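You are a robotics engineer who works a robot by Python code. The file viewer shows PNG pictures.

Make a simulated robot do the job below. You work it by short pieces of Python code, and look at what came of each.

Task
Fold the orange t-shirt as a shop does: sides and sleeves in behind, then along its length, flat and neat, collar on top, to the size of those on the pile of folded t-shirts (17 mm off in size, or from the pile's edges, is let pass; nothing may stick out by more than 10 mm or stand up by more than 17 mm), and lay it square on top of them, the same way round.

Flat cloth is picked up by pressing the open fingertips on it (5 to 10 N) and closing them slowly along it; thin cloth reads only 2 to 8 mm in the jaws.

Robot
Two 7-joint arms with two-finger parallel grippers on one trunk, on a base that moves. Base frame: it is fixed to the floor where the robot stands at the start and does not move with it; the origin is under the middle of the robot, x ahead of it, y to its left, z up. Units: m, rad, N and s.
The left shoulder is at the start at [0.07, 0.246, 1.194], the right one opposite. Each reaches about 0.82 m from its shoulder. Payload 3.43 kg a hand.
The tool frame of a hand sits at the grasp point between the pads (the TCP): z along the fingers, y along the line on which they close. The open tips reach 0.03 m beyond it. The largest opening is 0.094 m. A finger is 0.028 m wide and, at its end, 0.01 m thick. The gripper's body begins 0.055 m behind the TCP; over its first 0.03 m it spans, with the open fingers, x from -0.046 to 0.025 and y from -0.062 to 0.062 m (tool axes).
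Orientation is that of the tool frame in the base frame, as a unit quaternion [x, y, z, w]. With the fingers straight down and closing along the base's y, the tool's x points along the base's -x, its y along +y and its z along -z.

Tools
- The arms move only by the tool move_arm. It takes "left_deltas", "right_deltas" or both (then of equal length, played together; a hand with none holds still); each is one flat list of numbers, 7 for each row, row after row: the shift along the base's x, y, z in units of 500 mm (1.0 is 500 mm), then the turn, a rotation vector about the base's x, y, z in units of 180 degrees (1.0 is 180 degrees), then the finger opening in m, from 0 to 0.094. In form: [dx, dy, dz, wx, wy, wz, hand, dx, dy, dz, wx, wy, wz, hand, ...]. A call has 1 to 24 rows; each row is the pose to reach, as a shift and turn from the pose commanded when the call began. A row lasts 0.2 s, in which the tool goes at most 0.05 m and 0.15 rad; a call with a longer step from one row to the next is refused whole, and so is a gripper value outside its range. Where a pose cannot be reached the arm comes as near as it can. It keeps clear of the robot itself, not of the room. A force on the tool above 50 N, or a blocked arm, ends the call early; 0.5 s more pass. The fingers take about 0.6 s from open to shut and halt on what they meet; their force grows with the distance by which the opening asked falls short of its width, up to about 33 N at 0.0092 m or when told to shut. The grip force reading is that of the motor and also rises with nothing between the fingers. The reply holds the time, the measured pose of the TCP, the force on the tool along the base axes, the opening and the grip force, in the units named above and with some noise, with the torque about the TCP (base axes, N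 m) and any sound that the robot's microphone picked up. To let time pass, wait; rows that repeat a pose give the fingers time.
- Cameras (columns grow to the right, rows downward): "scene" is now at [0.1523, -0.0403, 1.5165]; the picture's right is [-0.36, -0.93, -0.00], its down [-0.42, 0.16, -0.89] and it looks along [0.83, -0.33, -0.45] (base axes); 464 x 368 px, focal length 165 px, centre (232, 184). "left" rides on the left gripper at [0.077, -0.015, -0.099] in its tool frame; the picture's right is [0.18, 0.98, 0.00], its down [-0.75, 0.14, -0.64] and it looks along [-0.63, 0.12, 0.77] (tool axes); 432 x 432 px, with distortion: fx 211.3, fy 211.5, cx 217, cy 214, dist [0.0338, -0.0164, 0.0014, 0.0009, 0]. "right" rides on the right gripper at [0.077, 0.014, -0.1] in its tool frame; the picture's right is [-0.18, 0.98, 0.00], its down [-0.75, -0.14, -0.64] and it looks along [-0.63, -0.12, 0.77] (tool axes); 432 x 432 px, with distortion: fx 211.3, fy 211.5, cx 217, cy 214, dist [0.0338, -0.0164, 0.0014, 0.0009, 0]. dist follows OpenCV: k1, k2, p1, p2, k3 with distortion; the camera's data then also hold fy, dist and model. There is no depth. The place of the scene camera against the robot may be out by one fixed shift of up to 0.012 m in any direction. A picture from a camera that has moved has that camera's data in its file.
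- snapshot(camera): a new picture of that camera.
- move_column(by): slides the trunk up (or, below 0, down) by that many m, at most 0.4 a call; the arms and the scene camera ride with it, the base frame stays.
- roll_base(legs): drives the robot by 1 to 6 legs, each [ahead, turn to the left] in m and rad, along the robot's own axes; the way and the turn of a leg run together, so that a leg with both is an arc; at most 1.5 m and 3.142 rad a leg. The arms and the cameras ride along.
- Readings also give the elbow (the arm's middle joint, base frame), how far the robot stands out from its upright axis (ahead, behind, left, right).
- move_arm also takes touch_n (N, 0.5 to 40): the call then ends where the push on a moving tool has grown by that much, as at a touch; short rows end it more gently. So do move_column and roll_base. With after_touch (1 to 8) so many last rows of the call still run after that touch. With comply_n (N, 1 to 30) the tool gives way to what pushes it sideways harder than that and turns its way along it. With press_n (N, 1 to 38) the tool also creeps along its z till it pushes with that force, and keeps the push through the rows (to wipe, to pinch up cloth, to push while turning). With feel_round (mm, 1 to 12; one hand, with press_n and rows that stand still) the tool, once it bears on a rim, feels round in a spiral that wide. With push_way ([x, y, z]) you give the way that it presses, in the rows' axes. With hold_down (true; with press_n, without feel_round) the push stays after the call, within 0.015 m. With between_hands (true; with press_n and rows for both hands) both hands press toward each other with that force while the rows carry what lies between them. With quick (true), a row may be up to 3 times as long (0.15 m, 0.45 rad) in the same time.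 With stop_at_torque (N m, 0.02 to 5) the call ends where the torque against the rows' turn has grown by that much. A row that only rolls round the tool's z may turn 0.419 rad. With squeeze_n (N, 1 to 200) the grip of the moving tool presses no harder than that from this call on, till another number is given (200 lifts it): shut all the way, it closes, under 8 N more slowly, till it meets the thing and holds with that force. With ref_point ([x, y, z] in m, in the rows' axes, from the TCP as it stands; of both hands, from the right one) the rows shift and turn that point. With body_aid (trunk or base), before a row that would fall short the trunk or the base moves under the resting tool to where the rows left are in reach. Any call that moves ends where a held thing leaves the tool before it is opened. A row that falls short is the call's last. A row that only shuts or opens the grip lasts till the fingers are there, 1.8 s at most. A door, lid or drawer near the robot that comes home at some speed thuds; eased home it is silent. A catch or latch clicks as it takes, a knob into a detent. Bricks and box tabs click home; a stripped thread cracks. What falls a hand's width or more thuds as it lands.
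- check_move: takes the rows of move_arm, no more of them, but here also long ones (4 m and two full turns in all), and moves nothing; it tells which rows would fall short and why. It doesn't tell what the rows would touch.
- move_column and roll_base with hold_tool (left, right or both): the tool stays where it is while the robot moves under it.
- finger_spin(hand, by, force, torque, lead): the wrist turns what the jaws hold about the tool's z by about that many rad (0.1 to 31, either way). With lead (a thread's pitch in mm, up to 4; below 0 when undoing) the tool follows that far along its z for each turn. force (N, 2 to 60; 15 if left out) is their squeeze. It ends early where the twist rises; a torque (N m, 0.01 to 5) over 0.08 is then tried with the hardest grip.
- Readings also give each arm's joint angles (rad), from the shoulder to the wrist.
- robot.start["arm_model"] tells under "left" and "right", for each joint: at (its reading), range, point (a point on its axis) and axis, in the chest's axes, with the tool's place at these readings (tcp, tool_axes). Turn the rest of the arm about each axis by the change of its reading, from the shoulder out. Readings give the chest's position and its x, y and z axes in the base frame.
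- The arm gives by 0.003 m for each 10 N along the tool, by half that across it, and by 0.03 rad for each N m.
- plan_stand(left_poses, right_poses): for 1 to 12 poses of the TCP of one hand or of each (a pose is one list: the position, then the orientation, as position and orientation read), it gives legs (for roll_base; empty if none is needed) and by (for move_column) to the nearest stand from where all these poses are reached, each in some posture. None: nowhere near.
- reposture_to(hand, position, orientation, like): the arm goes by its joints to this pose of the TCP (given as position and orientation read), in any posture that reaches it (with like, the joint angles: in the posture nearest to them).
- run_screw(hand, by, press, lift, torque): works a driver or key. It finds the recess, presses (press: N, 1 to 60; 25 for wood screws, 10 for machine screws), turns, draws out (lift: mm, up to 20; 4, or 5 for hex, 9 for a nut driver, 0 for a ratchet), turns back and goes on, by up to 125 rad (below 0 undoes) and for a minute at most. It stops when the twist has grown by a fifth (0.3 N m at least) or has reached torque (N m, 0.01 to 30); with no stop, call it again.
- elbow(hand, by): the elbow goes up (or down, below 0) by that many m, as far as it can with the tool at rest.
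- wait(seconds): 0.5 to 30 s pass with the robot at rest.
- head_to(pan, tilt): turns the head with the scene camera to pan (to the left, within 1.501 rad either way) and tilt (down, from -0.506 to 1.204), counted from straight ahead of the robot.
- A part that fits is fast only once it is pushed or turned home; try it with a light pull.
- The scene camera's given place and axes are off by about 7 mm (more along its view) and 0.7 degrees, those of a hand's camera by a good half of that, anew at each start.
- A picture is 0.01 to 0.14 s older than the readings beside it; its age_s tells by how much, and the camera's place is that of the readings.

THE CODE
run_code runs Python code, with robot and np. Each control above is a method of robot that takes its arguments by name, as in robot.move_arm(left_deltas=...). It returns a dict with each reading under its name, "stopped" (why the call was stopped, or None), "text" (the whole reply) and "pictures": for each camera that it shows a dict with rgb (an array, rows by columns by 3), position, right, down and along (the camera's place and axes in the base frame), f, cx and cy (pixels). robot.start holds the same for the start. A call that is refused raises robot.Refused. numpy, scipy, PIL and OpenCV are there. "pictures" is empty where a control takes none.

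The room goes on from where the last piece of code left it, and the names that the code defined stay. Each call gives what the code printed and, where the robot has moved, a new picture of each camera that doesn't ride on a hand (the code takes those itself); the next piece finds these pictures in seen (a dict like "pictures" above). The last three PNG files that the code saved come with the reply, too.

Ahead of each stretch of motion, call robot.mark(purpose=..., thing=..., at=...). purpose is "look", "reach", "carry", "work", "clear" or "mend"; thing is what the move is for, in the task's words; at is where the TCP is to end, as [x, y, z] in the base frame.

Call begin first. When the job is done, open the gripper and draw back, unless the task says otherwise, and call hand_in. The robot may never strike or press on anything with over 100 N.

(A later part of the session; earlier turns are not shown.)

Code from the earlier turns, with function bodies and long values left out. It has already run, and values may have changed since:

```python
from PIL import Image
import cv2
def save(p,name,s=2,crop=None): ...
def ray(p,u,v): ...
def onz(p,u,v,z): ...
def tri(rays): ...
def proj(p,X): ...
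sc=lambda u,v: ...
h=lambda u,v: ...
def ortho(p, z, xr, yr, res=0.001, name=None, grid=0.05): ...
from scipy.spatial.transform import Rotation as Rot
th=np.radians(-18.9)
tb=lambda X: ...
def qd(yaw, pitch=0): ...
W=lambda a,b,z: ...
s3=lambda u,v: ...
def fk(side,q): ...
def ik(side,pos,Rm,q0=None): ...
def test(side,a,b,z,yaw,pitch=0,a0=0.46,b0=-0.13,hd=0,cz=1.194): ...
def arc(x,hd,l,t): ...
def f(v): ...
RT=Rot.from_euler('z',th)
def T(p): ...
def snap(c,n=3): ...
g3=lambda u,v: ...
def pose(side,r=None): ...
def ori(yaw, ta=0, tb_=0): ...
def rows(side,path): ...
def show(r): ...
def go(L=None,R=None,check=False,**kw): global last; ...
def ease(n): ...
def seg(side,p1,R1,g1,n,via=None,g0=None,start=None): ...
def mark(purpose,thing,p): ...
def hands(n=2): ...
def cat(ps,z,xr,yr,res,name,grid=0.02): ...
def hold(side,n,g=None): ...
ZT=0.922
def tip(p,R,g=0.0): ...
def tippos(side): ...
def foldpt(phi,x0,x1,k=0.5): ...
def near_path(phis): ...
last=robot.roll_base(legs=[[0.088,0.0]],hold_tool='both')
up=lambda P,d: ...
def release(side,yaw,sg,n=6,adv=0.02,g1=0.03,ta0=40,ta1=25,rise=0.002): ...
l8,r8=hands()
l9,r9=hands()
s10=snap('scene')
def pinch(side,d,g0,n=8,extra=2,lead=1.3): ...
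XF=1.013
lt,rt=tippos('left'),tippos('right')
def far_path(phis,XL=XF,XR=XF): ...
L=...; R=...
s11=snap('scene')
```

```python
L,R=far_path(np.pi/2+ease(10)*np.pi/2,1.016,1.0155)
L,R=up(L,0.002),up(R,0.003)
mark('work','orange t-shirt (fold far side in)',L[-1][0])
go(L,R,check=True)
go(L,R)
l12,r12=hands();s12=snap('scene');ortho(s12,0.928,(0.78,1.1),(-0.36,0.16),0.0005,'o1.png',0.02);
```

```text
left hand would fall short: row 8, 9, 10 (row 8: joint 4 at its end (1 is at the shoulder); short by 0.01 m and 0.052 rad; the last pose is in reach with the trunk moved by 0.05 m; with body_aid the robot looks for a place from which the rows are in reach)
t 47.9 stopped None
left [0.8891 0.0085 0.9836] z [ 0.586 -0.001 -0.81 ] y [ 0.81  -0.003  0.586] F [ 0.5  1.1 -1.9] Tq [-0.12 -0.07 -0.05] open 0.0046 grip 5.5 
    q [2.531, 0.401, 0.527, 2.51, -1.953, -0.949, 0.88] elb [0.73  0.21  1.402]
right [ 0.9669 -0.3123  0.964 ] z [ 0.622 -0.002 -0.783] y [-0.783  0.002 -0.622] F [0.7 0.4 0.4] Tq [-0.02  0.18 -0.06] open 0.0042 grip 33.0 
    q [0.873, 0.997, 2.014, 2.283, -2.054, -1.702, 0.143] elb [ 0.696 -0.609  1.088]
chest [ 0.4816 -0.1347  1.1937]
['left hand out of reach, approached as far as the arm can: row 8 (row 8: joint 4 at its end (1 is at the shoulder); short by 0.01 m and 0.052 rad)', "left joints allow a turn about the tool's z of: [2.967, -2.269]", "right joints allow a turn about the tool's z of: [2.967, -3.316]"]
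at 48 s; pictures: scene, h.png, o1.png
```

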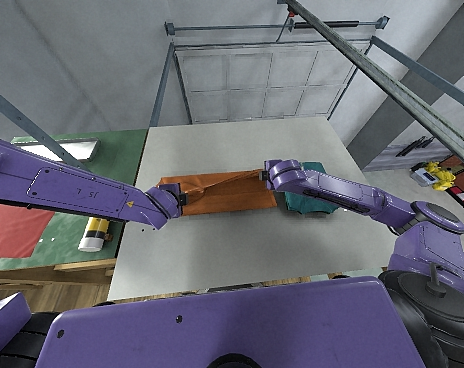

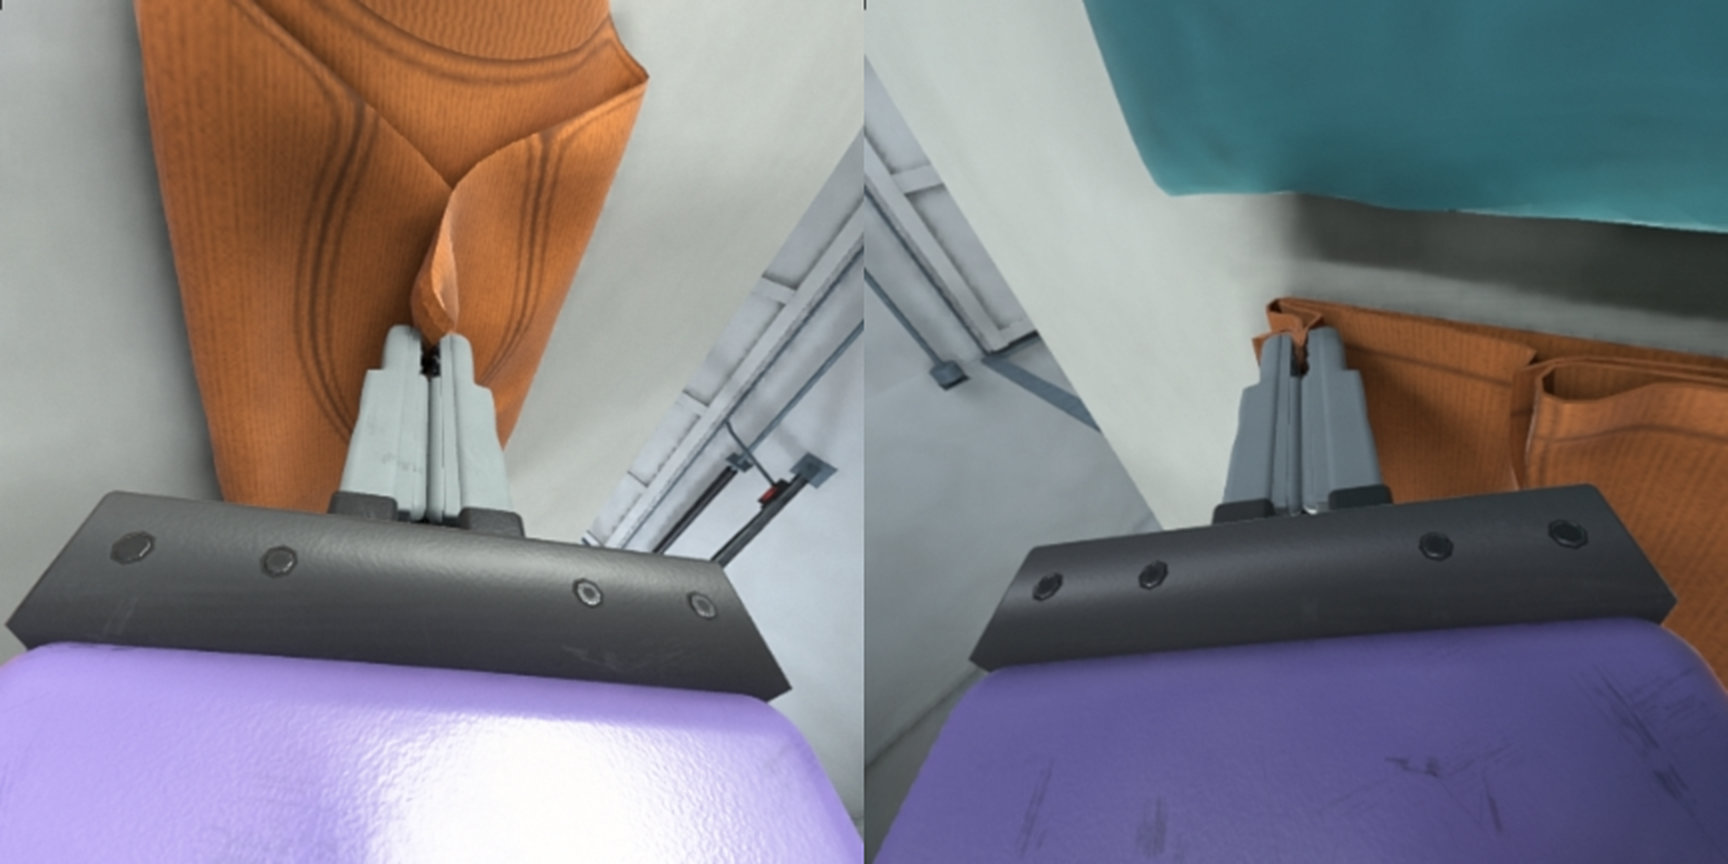

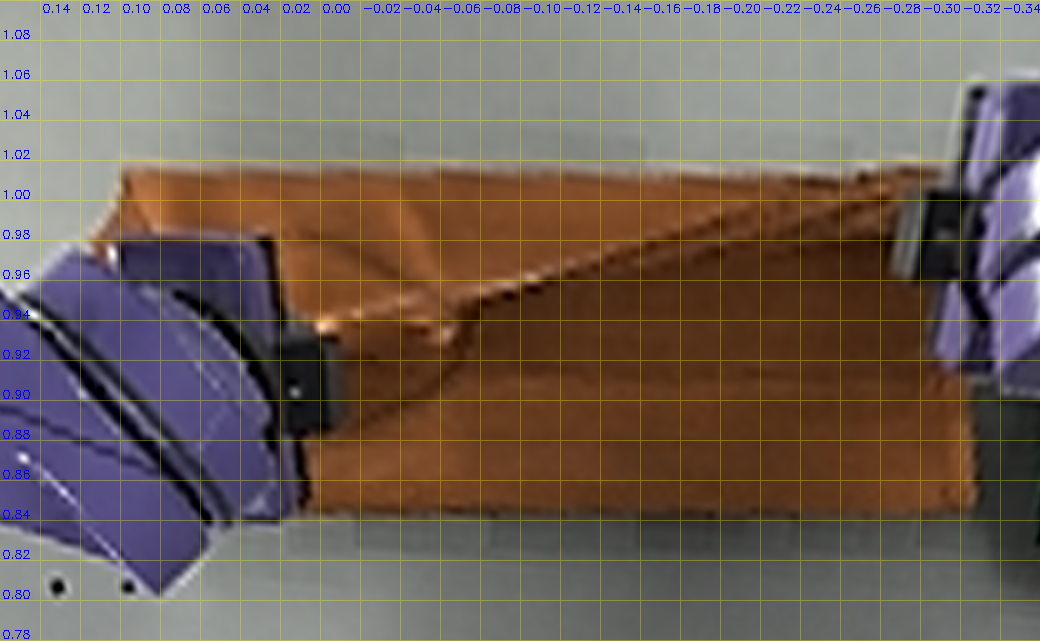

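```python
def tipseg(side,t1,yaw,ta0,ta1,n,g=0.0):
    t0=tippos(side);return [tip(t0+(np.array(t1)-t0)*s,ori(yaw,ta0+(ta1-ta0)*s),g) for s in np.arange(1,n+1)/n]
def release2(t0,yaw,sg,n=6,adv=0.02,g1=0.03,ta0=40,ta1=25,rise=0.002):
    t0=np.array(t0);out=[]
    for s in np.arange(1,n+1)/n:
        g=0.004+(g1-0.004)*min(1,s*1.3);ta=ta0+(ta1-ta0)*s
        dz=(g/2+0.009)*np.sin(np.radians(ta))-(0.002+0.009)*np.sin(np.radians(ta0))+rise*s
        out.append(tip(t0+np.array([sg*adv*s*s,0,dz]),ori(yaw,-sg*ta),max(g,0.013)))
    return out
tl=(0.903,0.0085,0.9425);tr=(0.987,-0.3123,0.935)
L=tipseg('left',tl,-90,36,27,3)+release2(tl,-90,-1,ta0=27,ta1=17)
R=tipseg('right',tr,90,38.5,40,3)+release2(tr,90,-1,adv=0.016)
c=go(L,R,check=True)
if 'every row' in c['text']:
    mark('work','orange t-shirt (lay far side down and let go)',L[-1][0])
    go(L,R)
l13,r13=hands();s13=snap('scene');ortho(s13,0.928,(0.78,1.1),(-0.36,0.16),0.0005,'o1.png',0.02);
```

```text
every row is in reach
t 50.5 stopped None
left [0.8746 0.0081 0.9755] z [ 0.295  0.    -0.956] y [ 0.956 -0.005  0.295] F [ 0.1  0.3 -1.7] Tq [-0.02 -0.05  0.02] open 0.0295 grip 0.1 
    q [2.56, 0.41, 0.525, 2.388, -1.361, -0.759, 0.25] elb [0.723 0.213 1.406]
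right [ 0.9578 -0.3122  0.9674] z [ 0.427  0.001 -0.904] y [-0.904 -0.006 -0.427] F [-0.4  0.5  0. ] Tq [-0.05 -0.05 -0.07] open 0.0304 grip 0.0 
    q [0.958, 0.951, 2.04, 2.203, -1.681, -1.868, 0.133] elb [ 0.713 -0.601  1.095]
chest [ 0.4816 -0.1345  1.1929]
["left joints allow a turn about the tool's z of: [3.316, -4.712]", "right joints allow a turn about the tool's z of: [2.793, -3.142]"]
at 51 s; pictures: scene, h.png, o1.png
```

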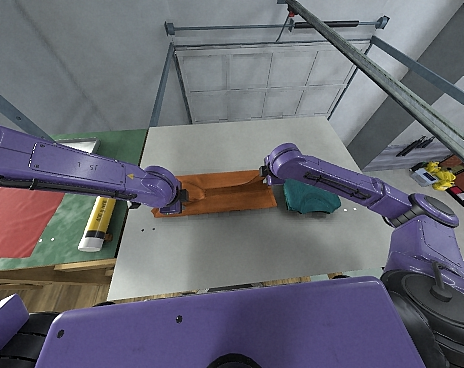

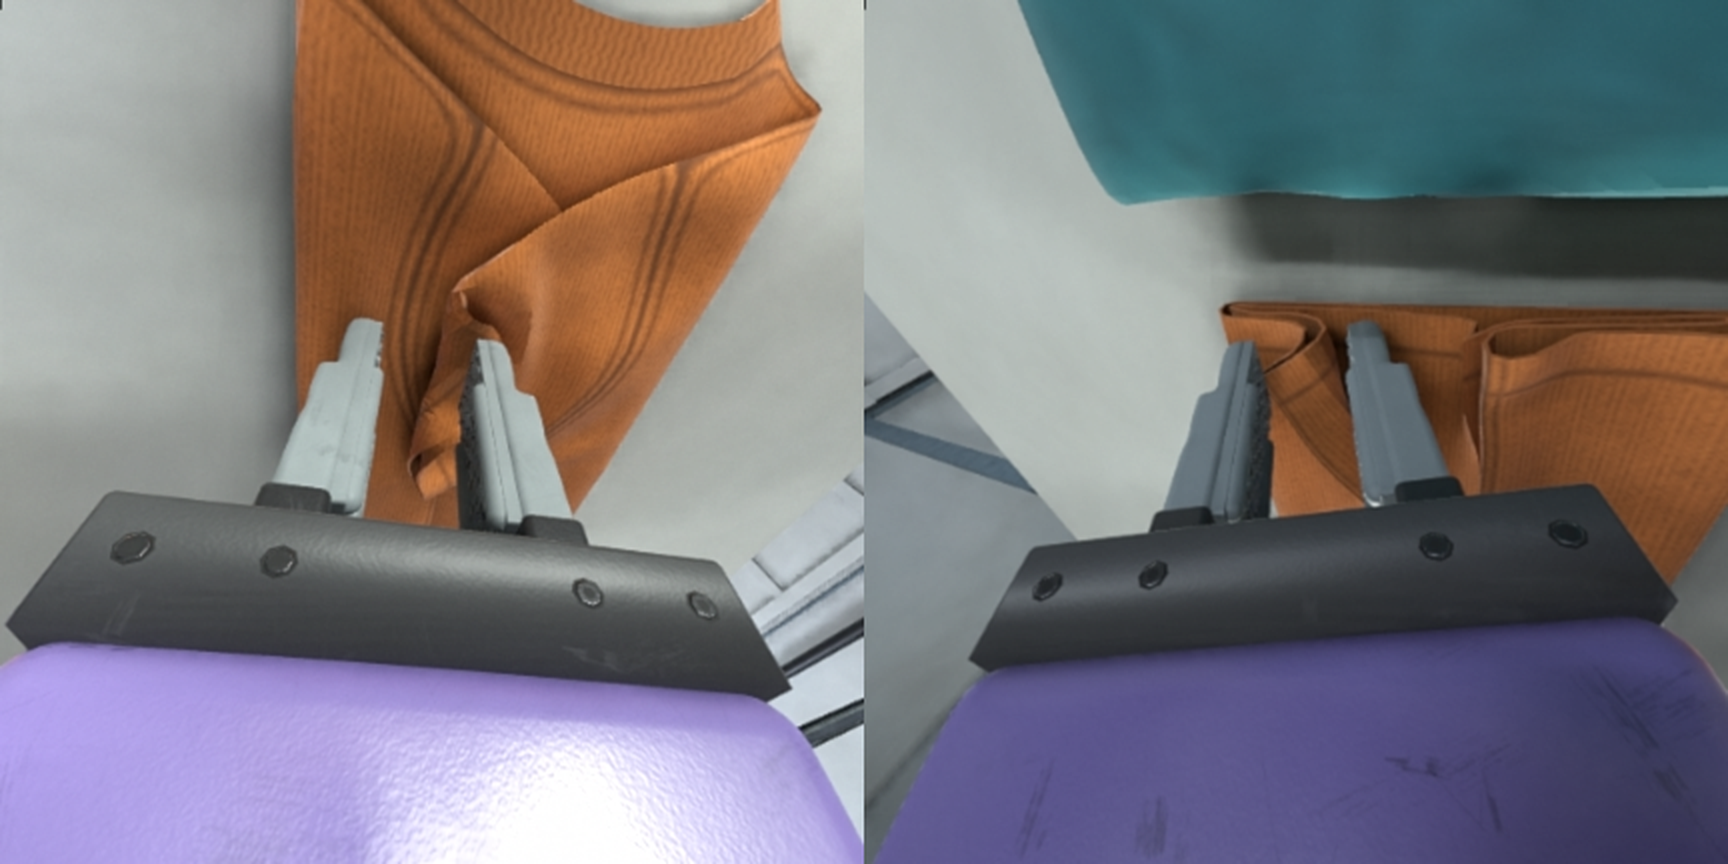

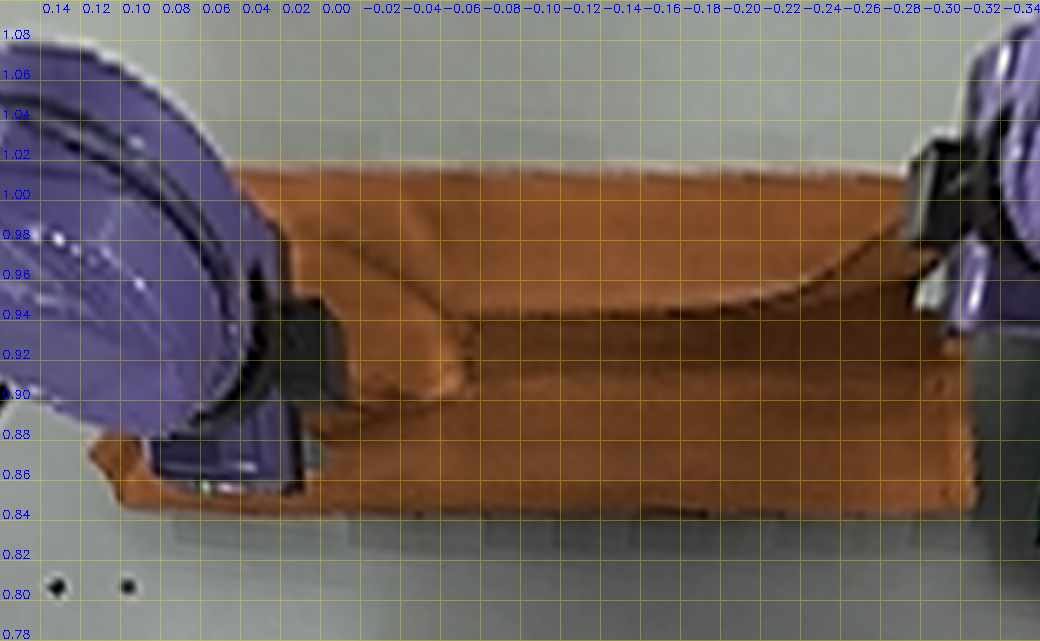

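```python
def zoom(p,c,half=60,s=7,pts=None):
    u,v=c;im=np.array(Image.fromarray(p['rgb']).crop((u-half,v-half,u+half,v+half)).resize((2*half*s,2*half*s),Image.BICUBIC))
    if pts is not None:
        for (a,b),X in zip(proj(p,np.array(pts))[0],pts):
            q=(int((a+.5-u+half)*s),int((b+.5-v+half)*s));cv2.circle(im,q,3,(0,255,255),-1)
    return im
P=[(a,-0.325,z) for a in np.arange(0.92,1.021,0.01) for z in (0.922,0.932,0.942,0.952)]
Q=[(a,0.022,z) for a in np.arange(0.85,0.931,0.01) for z in (0.932,0.942,0.952)]
Image.fromarray(np.hstack([zoom(l13,(230,190),pts=Q),zoom(r13,(222,190),pts=P)])).save('z.png')
print(tippos('left'),tippos('right'))
```

```text
[0.8835 0.0081 0.9468] [ 0.9706 -0.3122  0.9403]
at 51 s; pictures: z.png
```

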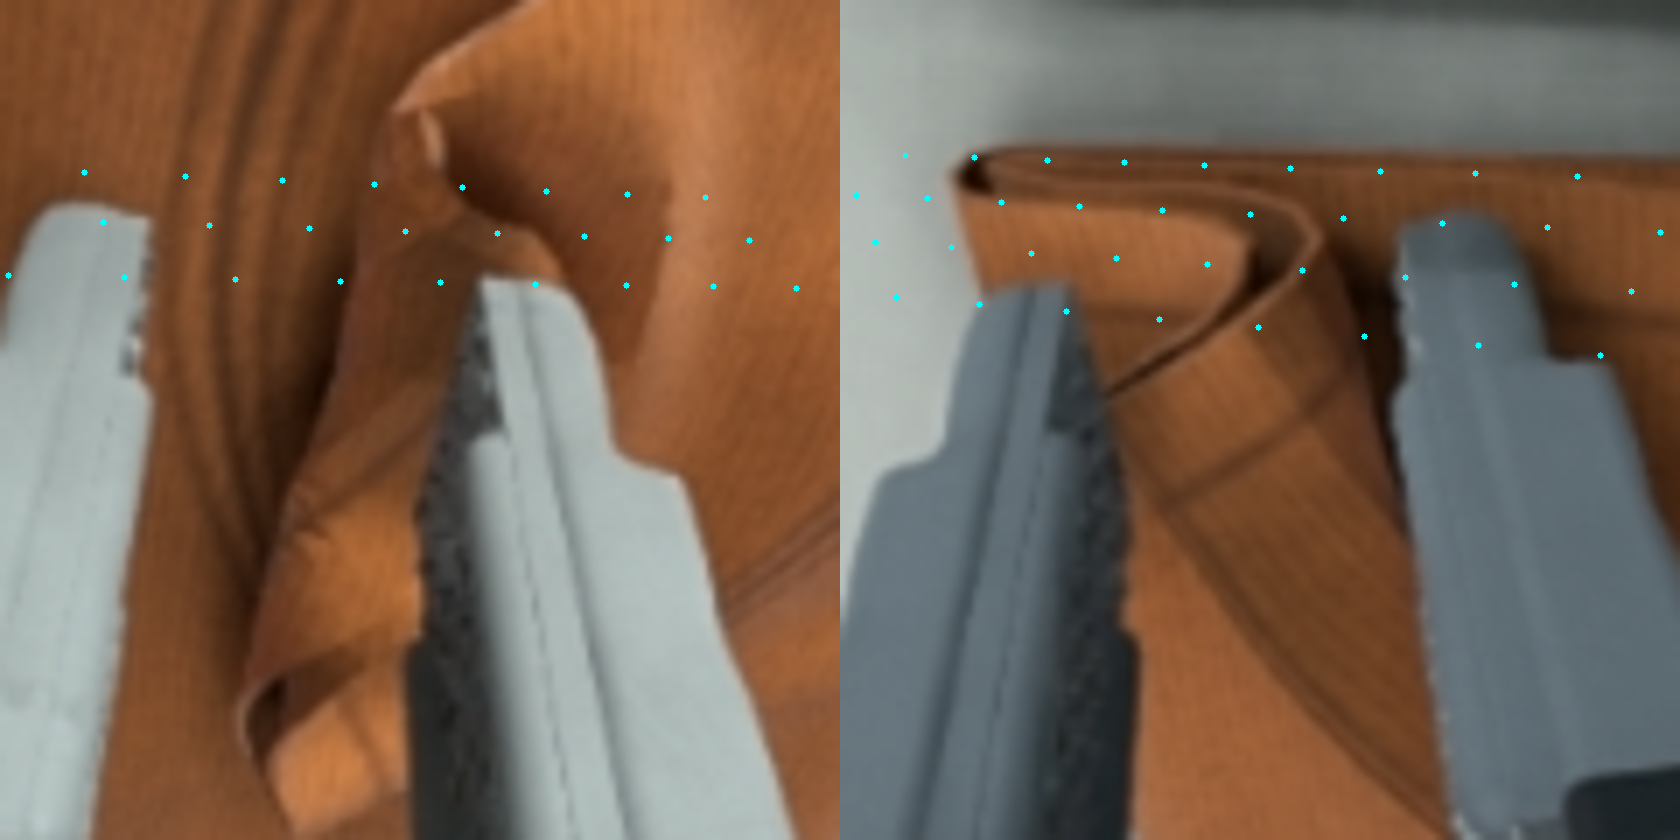

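```python
def rearpath(side,yaw,pts,g=0.03):
    # pts: (a,z,tilt) of the far finger's inner tip edge
    b=tippos(side)[1];out=[]
    for a,z,ta in pts:
        t=np.radians(ta);out.append(tip((a-g/2*np.cos(t),b,z-g/2*np.sin(t)),ori(yaw,ta),g))
    return out
L=rearpath('left',-90,[(0.897,0.948,12),(0.892,0.944,6),(0.884,0.942,0),(0.874,0.941,-5),(0.864,0.940,-8),(0.854,0.940,-10),(0.846,0.942,-10)])
R=rearpath('right',90,[(0.983,0.944,18),(0.979,0.941,10),(0.973,0.939,2),(0.965,0.938,-5),(0.957,0.938,-10),(0.949,0.938,-12),(0.943,0.940,-12)])
c=go(L,R,check=True)
if 'every row' in c['text']:
    mark('work','orange t-shirt (stroke sleeve and hem corner flat)',L[-1][0])
    go(L,R)
l14,r14=hands();s14=snap('scene');ortho(s14,0.928,(0.78,1.1),(-0.36,0.16),0.0005,'o1.png',0.02);
```

```text
every row is in reach
t 52.4 stopped None
left [0.8364 0.0089 0.974 ] z [-0.173 -0.002 -0.985] y [ 0.985  0.002 -0.173] F [ 0.2 -0.   0.9] Tq [-0.02 -0.01 -0.02] open 0.0295 grip 0.0 
    q [2.403, 0.529, 0.62, 2.215, -0.653, -1.1, -0.213] elb [0.745 0.242 1.369]
right [ 0.9346 -0.3119  0.9725] z [-0.205  0.    -0.979] y [-0.979  0.003  0.205] F [ 0.2  0.3 -0.9] Tq [-0.02  0.06 -0.01] open 0.0304 grip 0.0 
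    q [1.218, 0.801, 1.888, 1.824, -0.799, -2.265, 0.248] elb [ 0.762 -0.57   1.126]
chest [ 0.4813 -0.1344  1.1938]
["left joints allow a turn about the tool's z of: [3.84, -3.665]", "right joints allow a turn about the tool's z of: [4.363, -3.665]"]
at 52 s; pictures: scene, h.png, o1.png
```

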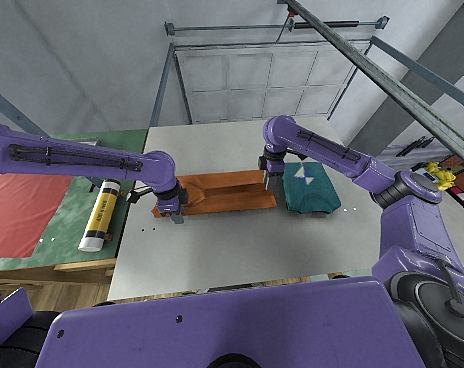

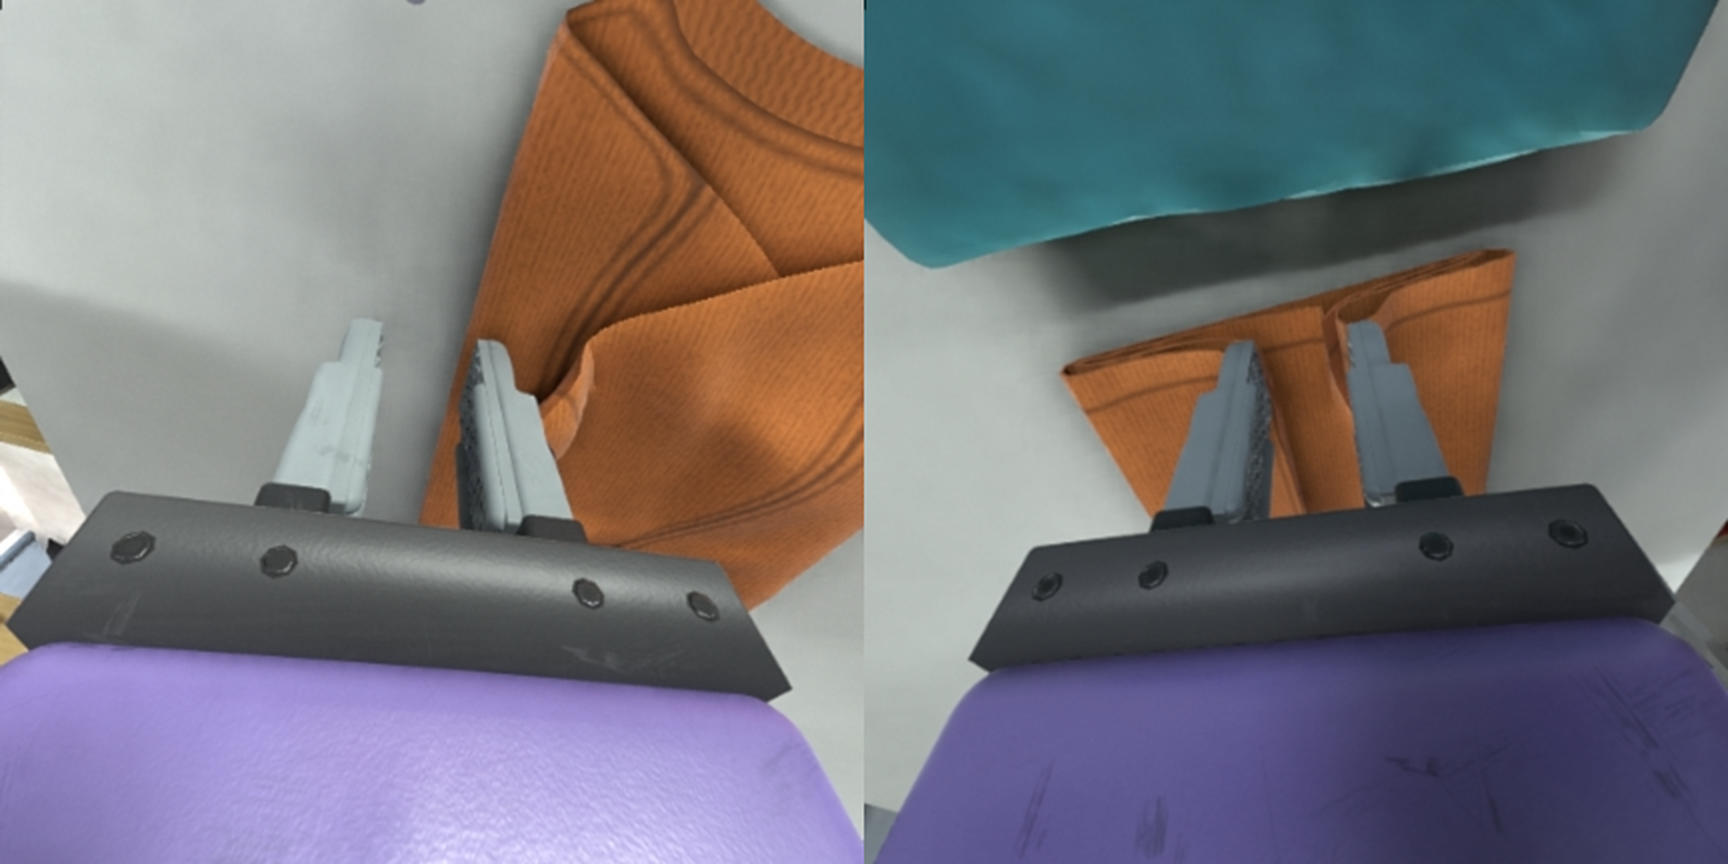

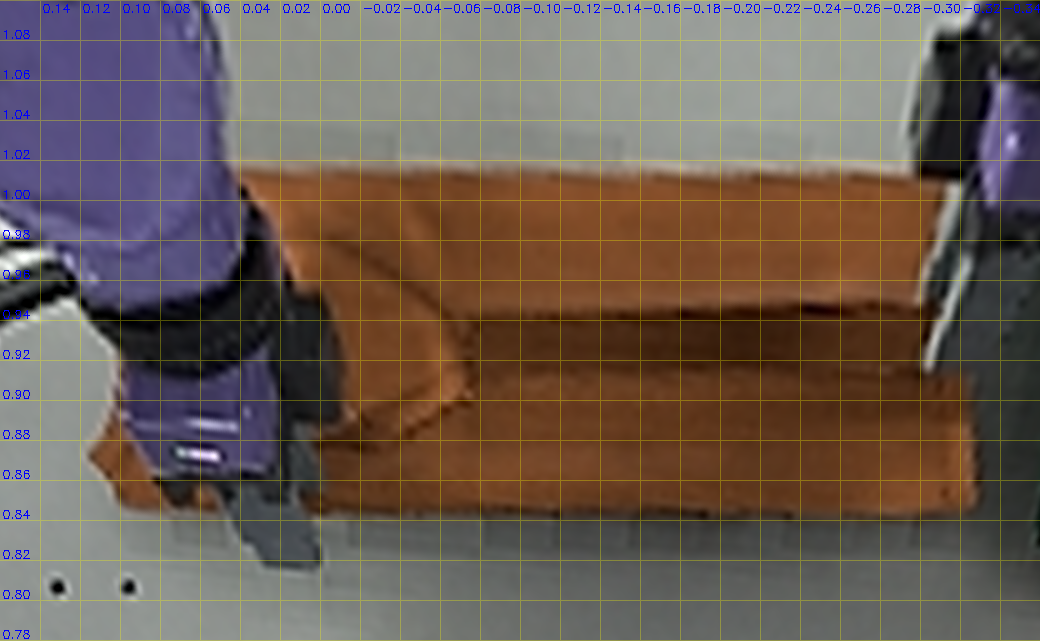

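```python
C0=RT.inv().apply(last['chest position']);C0[2]=0
cx=RT.inv().apply(last['chest axes'][0]);print(last['chest axes'],last['robot x, y, heading'])
def emu(P,hd,sh=(0,0,0)):
    Rh=Rot.from_euler('z',-np.radians(hd))
    return [(C0+Rh.apply(np.array(p)-C0-np.array(sh)),Rh*R_,g) for p,R_,g in P]
def chk(L,R,hd=0,sh=(0,0,0)):
    a={}
    if L is not None:a['left_deltas']=rows('left',emu(L,hd,sh))
    if R is not None:a['right_deltas']=rows('right',emu(R,hd,sh))
    try: return robot.check_move(**a)['text']
    except robot.Refused as e: return 'REF '+str(e)
def lenpath(a,yaw,tilt):
    return [tip((a,0.08,0.98),ori(yaw),0.035),tip((a,0.08,0.925),ori(yaw),0.035),tip((a,-0.105,1.1),ori(yaw,0,tilt*0.3)),tip((a,-0.2,1.04),ori(yaw,0,tilt*0.7)),tip((a,-0.28,0.945),ori(yaw,0,tilt))]
for hd in (0,-8):
  for tl_ in (10,25):
    L=[tip((0.93,0.04,1.0),ori(-135),0.035)]+lenpath(0.994,-179,tl_);R=[tip((0.87,-0.15,1.0),ori(45),0.035)]+lenpath(0.86,0,30)
    print(hd,tl_,'Lfar/Rnear',chk(L,R,hd))
for hd in (12,0):
    L=[tip((0.85,0.04,1.0),ori(-45),0.035)]+lenpath(0.86,0,20);R=[tip((1.0,-0.15,1.0),ori(135),0.035)]+lenpath(0.994,179,30)
    print(hd,'Lnear/Rfar',chk(L,R,hd))
```

```text
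[[0.9449, -0.3274, 0.0002], [0.3274, 0.9449, 0.0], [-0.0002, 0.0001, 1.0]] [0.4112, -0.2799, -0.336]
0 10 Lfar/Rnear left hand would fall short: row 6 (row 6: joint 2 at its end (1 is at the shoulder); short by 0.011 m and 0.0 rad; no clear posture reaches the last pose from here; it does with the base 0.2 m ahead and 0.0 to the left; it does with the tool turned by [-0.506, 0.157, 0.0] rad about the base axes; with body_aid the robot looks for a place from which the rows are in reach)
0 25 Lfar/Rnear left hand would fall short: row 6 (row 6: joint 2 at its end (1 is at the shoulder); short by 0.075 m and 0.087 rad; no clear posture reaches the last pose from here; with body_aid the robot looks for a place from which the rows are in reach)
-8 10 Lfar/Rnear right hand would fall short: row 2, 3 (row 2: joint 2 at its end (1 is at the shoulder); short by 0.035 m and 0.122 rad; another posture of the arm reaches the last pose; with body_aid the robot looks for a place from which the rows are in reach)
-8 25 Lfar/Rnear left hand would fall short: row 6 (row 6: joint 2 at its end (1 is at the shoulder); short by 0.012 m and 0.017 rad; no clear posture reaches the last pose from here; it does with the base 0.2 m ahead and 0.0 to the left; it does with the tool turned by [-0.524, 0.087, 0.0] rad about the base axes; with body_aid the robot looks for a place from which the rows are in reach)
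right hand would fall short: row 2, 3 (row 2: joint 2 at its end (1 is at the shoulder); short by 0.035 m and 0.122 rad; another posture of the arm reaches the last pose; with body_aid the robot looks for a place from which the rows are in reach)
12 Lnear/Rfar left hand would fall short: row 6 (row 6: the arm would meet the robot's body; short by 0.106 m and 0.087 rad; no clear posture reaches the last pose from here; it does with the tool turned by [-0.454, 0.262, 0.0] rad about the base axes; with body_aid the robot looks for a place from which the rows are in reach)
0 Lnear/Rfar right hand would fall short: row 2, 3, 4 (row 2: the arm would meet the robot's body; short by 0.051 m and 0.157 rad; another posture of the arm reaches the last pose; with body_aid the robot looks for a place from which the rows are in reach)
at 52 s; pictures: scene
```

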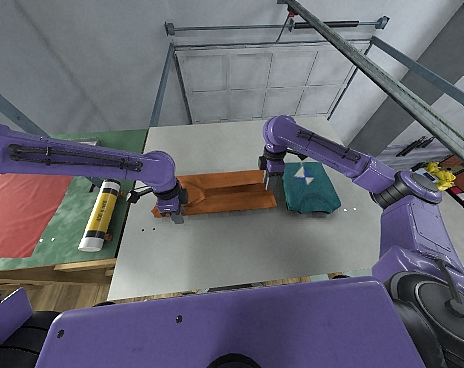

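```python
cat([l13,l14],0.926,(0.82,1.04),(-0.04,0.14),0.0003,'o1.png')
def lp(a,yaw,pts): return [tip((a,b,z),ori(yaw,0,t),0.035) for b,z,t in pts]
pre=lambda:([tip((0.85,0.04,1.0),ori(-45),0.035)],[tip((1.0,-0.15,1.0),ori(135),0.035)])
for hd in (6,8,10,12):
    L,R=pre();P=[(0.08,0.97,0),(0.08,0.922,0),(0.0,1.0,0),(-0.105,1.1,8)]
    print(hd,'start',chk(L+lp(0.86,0,P),R+lp(0.994,179,P),hd))
for hd in (-18,-22,-26):
  for t in (20,30):
    L,R=pre();P=[(-0.105,1.1,8),(-0.2,1.04,t*.7),(-0.277,0.95,t),(-0.3,0.95,t*.6),(-0.35,0.95,-8),(-0.29,0.93,0)]
    print(hd,t,'end',chk(L+lp(0.86,0,P),R+lp(0.994,179,P),hd,(-0.015,0,0)))
```

```text
6 start right hand would fall short: row 3 (row 3: joint 2 at its end (1 is at the shoulder); short by 0.033 m and 0.0 rad; another posture of the arm reaches the last pose; with body_aid the robot looks for a place from which the rows are in reach)
8 start every row is in reach
10 start every row is in reach
12 start every row is in reach
-18 20 end left hand would fall short: row 1, 4 (row 1: joint 1, 4 at its end (1 is at the shoulder); short by 0.02 m and 0.14 rad; another posture of the arm reaches the last pose; with body_aid the robot looks for a place from which the rows are in reach)
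-18 30 end left hand would fall short: row 1, 4, 5 (row 1: joint 1, 4 at its end (1 is at the shoulder); short by 0.02 m and 0.14 rad; another posture of the arm reaches the last pose; with body_aid the robot looks for a place from which the rows are in reach)
right hand would fall short: row 5 (row 5: the arm would meet the other arm; short by 0.004 m and 0.052 rad; another posture of the arm reaches the last pose; with body_aid the robot looks for a place from which the rows are in reach)
-22 20 end left hand would fall short: row 1, 2, 4, 5 (row 1: joint 1, 4 at its end (1 is at the shoulder); short by 0.061 m and 0.401 rad; another posture of the arm reaches the last pose; with body_aid the robot looks for a place from which the rows are in reach)
right hand would fall short: row 1, 2 (row 1: joint 2 at its end (1 is at the shoulder); short by 0.008 m and 0.017 rad; another posture of the arm reaches the last pose; with body_aid the robot looks for a place from which the rows are in reach)
-22 30 end left hand would fall short: row 1, 2, 4, 5 (row 1: joint 1, 4 at its end (1 is at the shoulder); short by 0.061 m and 0.401 rad; another posture of the arm reaches the last pose; with body_aid the robot looks for a place from which the rows are in reach)
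right hand would fall short: row 1, 2, 5 (row 1: joint 2 at its end (1 is at the shoulder); short by 0.008 m and 0.017 rad; another posture of the arm reaches the last pose; with body_aid the robot looks for a place from which the rows are in reach)
-26 20 end left hand would fall short: row 1, 2, 4, 5 (row 1: joint 1, 4 at its end (1 is at the shoulder); short by 0.094 m and 0.559 rad; another posture of the arm reaches the last pose; with body_aid the robot looks for a place from which the rows are in reach)
right hand would fall short: row 1, 2, 3 (row 1: joint 2 at its end (1 is at the shoulder); short by 0.034 m and 0.105 rad; another posture of the arm reaches the last pose; with body_aid the robot looks for a place from which the rows are in reach)
-26 30 end left hand would fall short: row 1, 2, 4, 5 (row 1: joint 1, 4 at its end (1 is at the shoulder); short by 0.094 m and 0.559 rad; another posture of the arm reaches the last pose; with body_aid the robot looks for a place from which the rows are in reach)
right hand would fall short: row 1, 2, 3, 5 (row 1: joint 2 at its end (1 is at the shoulder); short by 0.034 m and 0.105 rad; another posture of the arm reaches the last pose; with body_aid the robot looks for a place from which the rows are in reach)
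at 52 s; pictures: scene, t.png, o1.png
```

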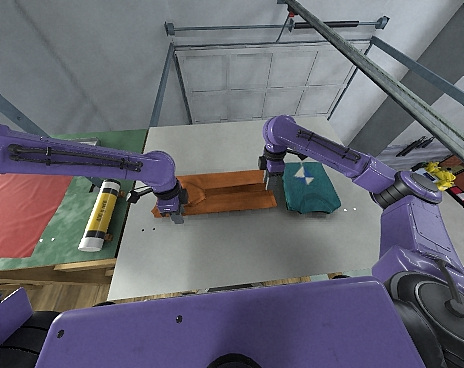

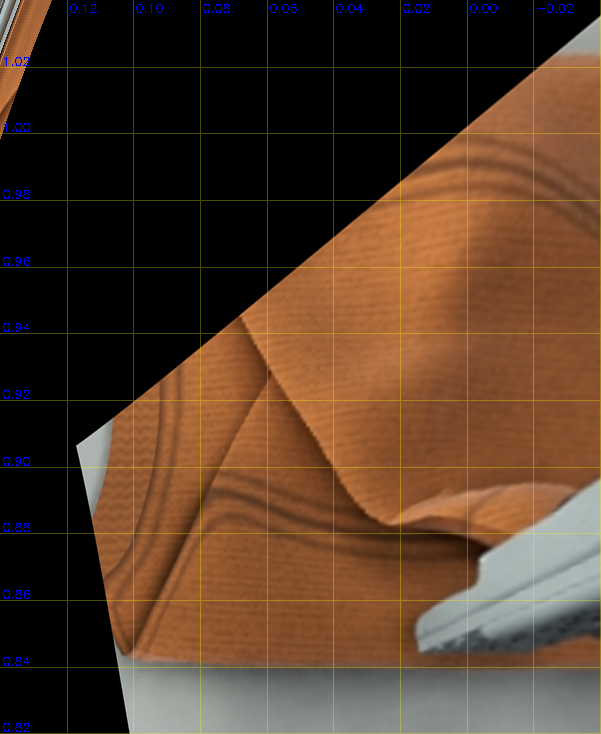

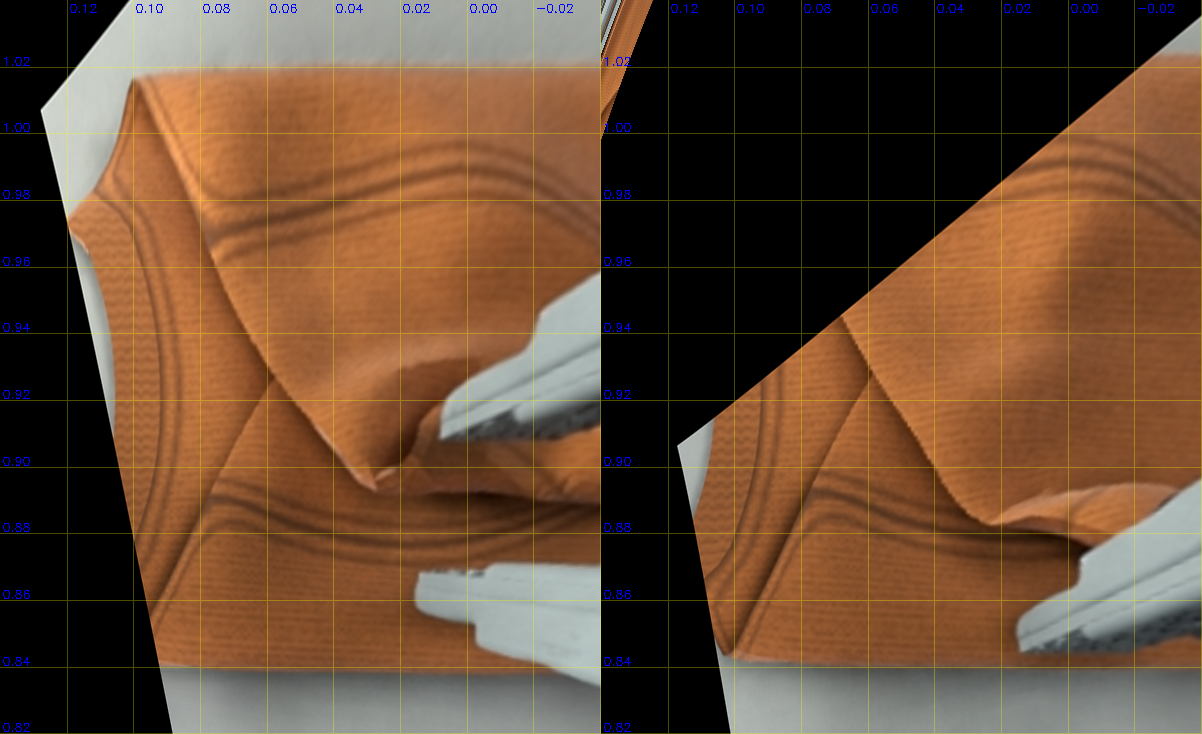

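```python
pre2=lambda:([tip((0.88,-0.04,1.02),ori(-50),0.035)],[tip((0.99,-0.25,1.05),ori(135),0.035)])
for hd in (-12,-16,-20,-24):
  for t in (20,30):
    L,R=pre2();P=[(-0.13,1.09,8),(-0.2,1.04,t*.7),(-0.277,0.95,t),(-0.3,0.95,t*.6),(-0.35,0.95,-8),(-0.29,0.93,0)]
    print(hd,t,'end',chk(L+lp(0.86,0,P),R+lp(0.994,179,P),hd,(-0.015,0,0)))
def carry(pts):
    L=[];R=[]
    for a,b,z,yw,t in pts:
        d=Rot.from_euler('z',np.radians(yw)).apply([0.067,0,0]);c=np.array([a,b,z])
        L.append(tip(c-d,ori(yw,t),0.01));R.append(tip(c+d,ori(179+yw,t),0.01))
    return L,R
for hd in (-16,-20,-24,-28):
    L,R=pre2();l_,r_=carry([(0.927,-0.29,0.93,0,0),(0.927,-0.2,1.08,0,0),(0.94,-0.25,1.18,-20,0),(0.97,-0.36,1.19,-60,0),(0.98,-0.455,1.15,-93,0),(0.9,-0.45,1.05,-93,0),(0.83,-0.448,0.965,-93,0)])
    print(hd,'carry',chk(L+l_,R+r_,hd,(-0.015,0,0)))
```

```text
-12 20 end every row is in reach
-12 30 end left hand would fall short: row 4 (row 4: the arm would meet the other arm; short by 0.014 m and 0.017 rad; another posture of the arm reaches the last pose; with body_aid the robot looks for a place from which the rows are in reach)
-16 20 end every row is in reach
-16 30 end left hand would fall short: row 4, 5 (row 4: the arm would meet the other arm; short by 0.035 m and 0.052 rad; another posture of the arm reaches the last pose; with body_aid the robot looks for a place from which the rows are in reach)
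-20 20 end left hand would fall short: row 4, 5 (row 4: the arm would meet the other arm; short by 0.013 m and 0.017 rad; another posture of the arm reaches the last pose; with body_aid the robot looks for a place from which the rows are in reach)
-20 30 end left hand would fall short: row 4, 5 (row 4: the arm would meet the other arm; short by 0.054 m and 0.087 rad; another posture of the arm reaches the last pose; with body_aid the robot looks for a place from which the rows are in reach)
-24 20 end left hand would fall short: row 4, 5 (row 4: the arm would meet the other arm; short by 0.053 m and 0.052 rad; another posture of the arm reaches the last pose; with body_aid the robot looks for a place from which the rows are in reach)
right hand would fall short: row 2, 5 (row 2: joint 2 at its end (1 is at the shoulder); short by 0.031 m and 0.192 rad; another posture of the arm reaches the last pose; with body_aid the robot looks for a place from which the rows are in reach)
-24 30 end left hand would fall short: row 4, 5 (row 4: the arm would meet the other arm; short by 0.076 m and 0.122 rad; another posture of the arm reaches the last pose; with body_aid the robot looks for a place from which the rows are in reach)
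right hand would fall short: row 2, 5 (row 2: joint 2 at its end (1 is at the shoulder); short by 0.031 m and 0.192 rad; another posture of the arm reaches the last pose; with body_aid the robot looks for a place from which the rows are in reach)
-16 carry left hand would fall short: row 6 (row 6: joint 2 at its end (1 is at the shoulder); short by 0.009 m and 0.052 rad; the last pose is in reach with the trunk moved by -0.15 m; with body_aid the robot looks for a place from which the rows are in reach)
-20 carry every row is in reach
-24 carry left hand would fall short: row 2 (row 2: the arm would meet the other arm; short by 0.017 m and 0.052 rad; another posture of the arm reaches the last pose; with body_aid the robot looks for a place from which the rows are in reach)
-28 carry left hand would fall short: row 2, 3, 4, 5 (row 2: the arm would meet the other arm; short by 0.011 m and 0.035 rad; another posture of the arm reaches the last pose; with body_aid the robot looks for a place from which the rows are in reach)
right hand would fall short: row 3, 4, 5 (row 3: the arm would meet the other arm; short by 0.149 m and 0.0 rad; another posture of the arm reaches the last pose; with body_aid the robot looks for a place from which the rows are in reach)
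at 52 s; pictures: scene
```

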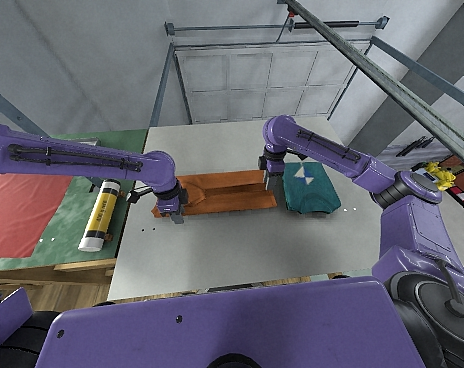

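```python
def heading():
    return np.degrees(np.arctan2(last['chest axes'][0][1],last['chest axes'][0][0])-th)
print(heading())
(pl,Rl,_),(pr,Rr,_)=emu([((0.860,0.072,1.005),ori(0),0.035),((0.995,0.072,1.005),ori(180),0.035)],9)
L=seg('left',pl,Rl,0.036,14,via=(0.83,0.01,1.04))
R=seg('right',pr,Rr,0.036,14,via=(0.95,-0.30,1.06))
c=go(L,R,check=True)
if 'every row' in c['text']:
    mark('reach','orange t-shirt (shoulders)',(0.860,0.078,0.955))
    go(L,R)
    s15=snap('scene');l15,r15=snap('left'),snap('right')
    last=robot.roll_base(legs=[[0.0,float(np.radians(9.2))]]);show(last);print(heading())
l16,r16=hands();s16=snap('scene');cat([l16,r16],0.926,(0.80,1.06),(-0.08,0.15),0.00035,'o1.png')
Image.fromarray(np.hstack([l15['rgb'],r15['rgb']])).resize((1728,864),Image.LANCZOS).save('h2.png')
```

```text
-0.21077610877714753
every row is in reach
t 55.9 stopped None
left [0.8875 0.0101 1.0049] z [-0.002 -0.002 -1.   ] y [ 0.158  0.987 -0.002] F [-0.2 -0.2  0.5] Tq [ 0.02 -0.03 -0.01] open 0.0355 grip 0.1 
    q [2.676, 0.199, 0.405, 2.154, -0.344, -0.806, 0.791] elb [0.705 0.157 1.436]
right [ 1.0215 -0.0112  1.0049] z [-0.001 -0.006 -1.   ] y [-0.154 -0.988  0.006] F [0.3 0.2 0.4] Tq [-0.01 -0.   -0.02] open 0.0365 grip 0.0 
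    q [1.363, -0.293, 1.986, 0.785, -1.288, -2.187, -1.23] elb [ 0.817 -0.272  1.149]
chest [ 0.4817 -0.1345  1.1927]
["left joints allow a turn about the tool's z of: [4.712, -2.269]", "right joints allow a turn about the tool's z of: [4.363, -1.745]"]
t 57.3 stopped None
left [0.8593 0.0737 1.0046] z [-0.004 -0.003 -1.   ] y [-0.008  1.    -0.003] F [-0.2 -0.5  0.2] Tq [ 0.05 -0.03  0.  ] open 0.0355 grip 0.1 
    q [2.676, 0.195, 0.403, 2.152, -0.34, -0.808, 0.798] elb [0.657 0.188 1.436]
right [0.9948 0.074  1.0045] z [ 0.001 -0.008 -1.   ] y [ 0.004 -1.     0.008] F [-0.1 -0.3  0.3] Tq [ 0.03 -0.03  0.  ] open 0.0365 grip 0.1 
    q [1.363, -0.291, 1.984, 0.787, -1.288, -2.185, -1.229] elb [ 0.834 -0.217  1.149]
chest [ 0.4814 -0.1334  1.1927]
8.931849033346573
at 57 s; pictures: scene, t.png, o1.png, h2.png
```

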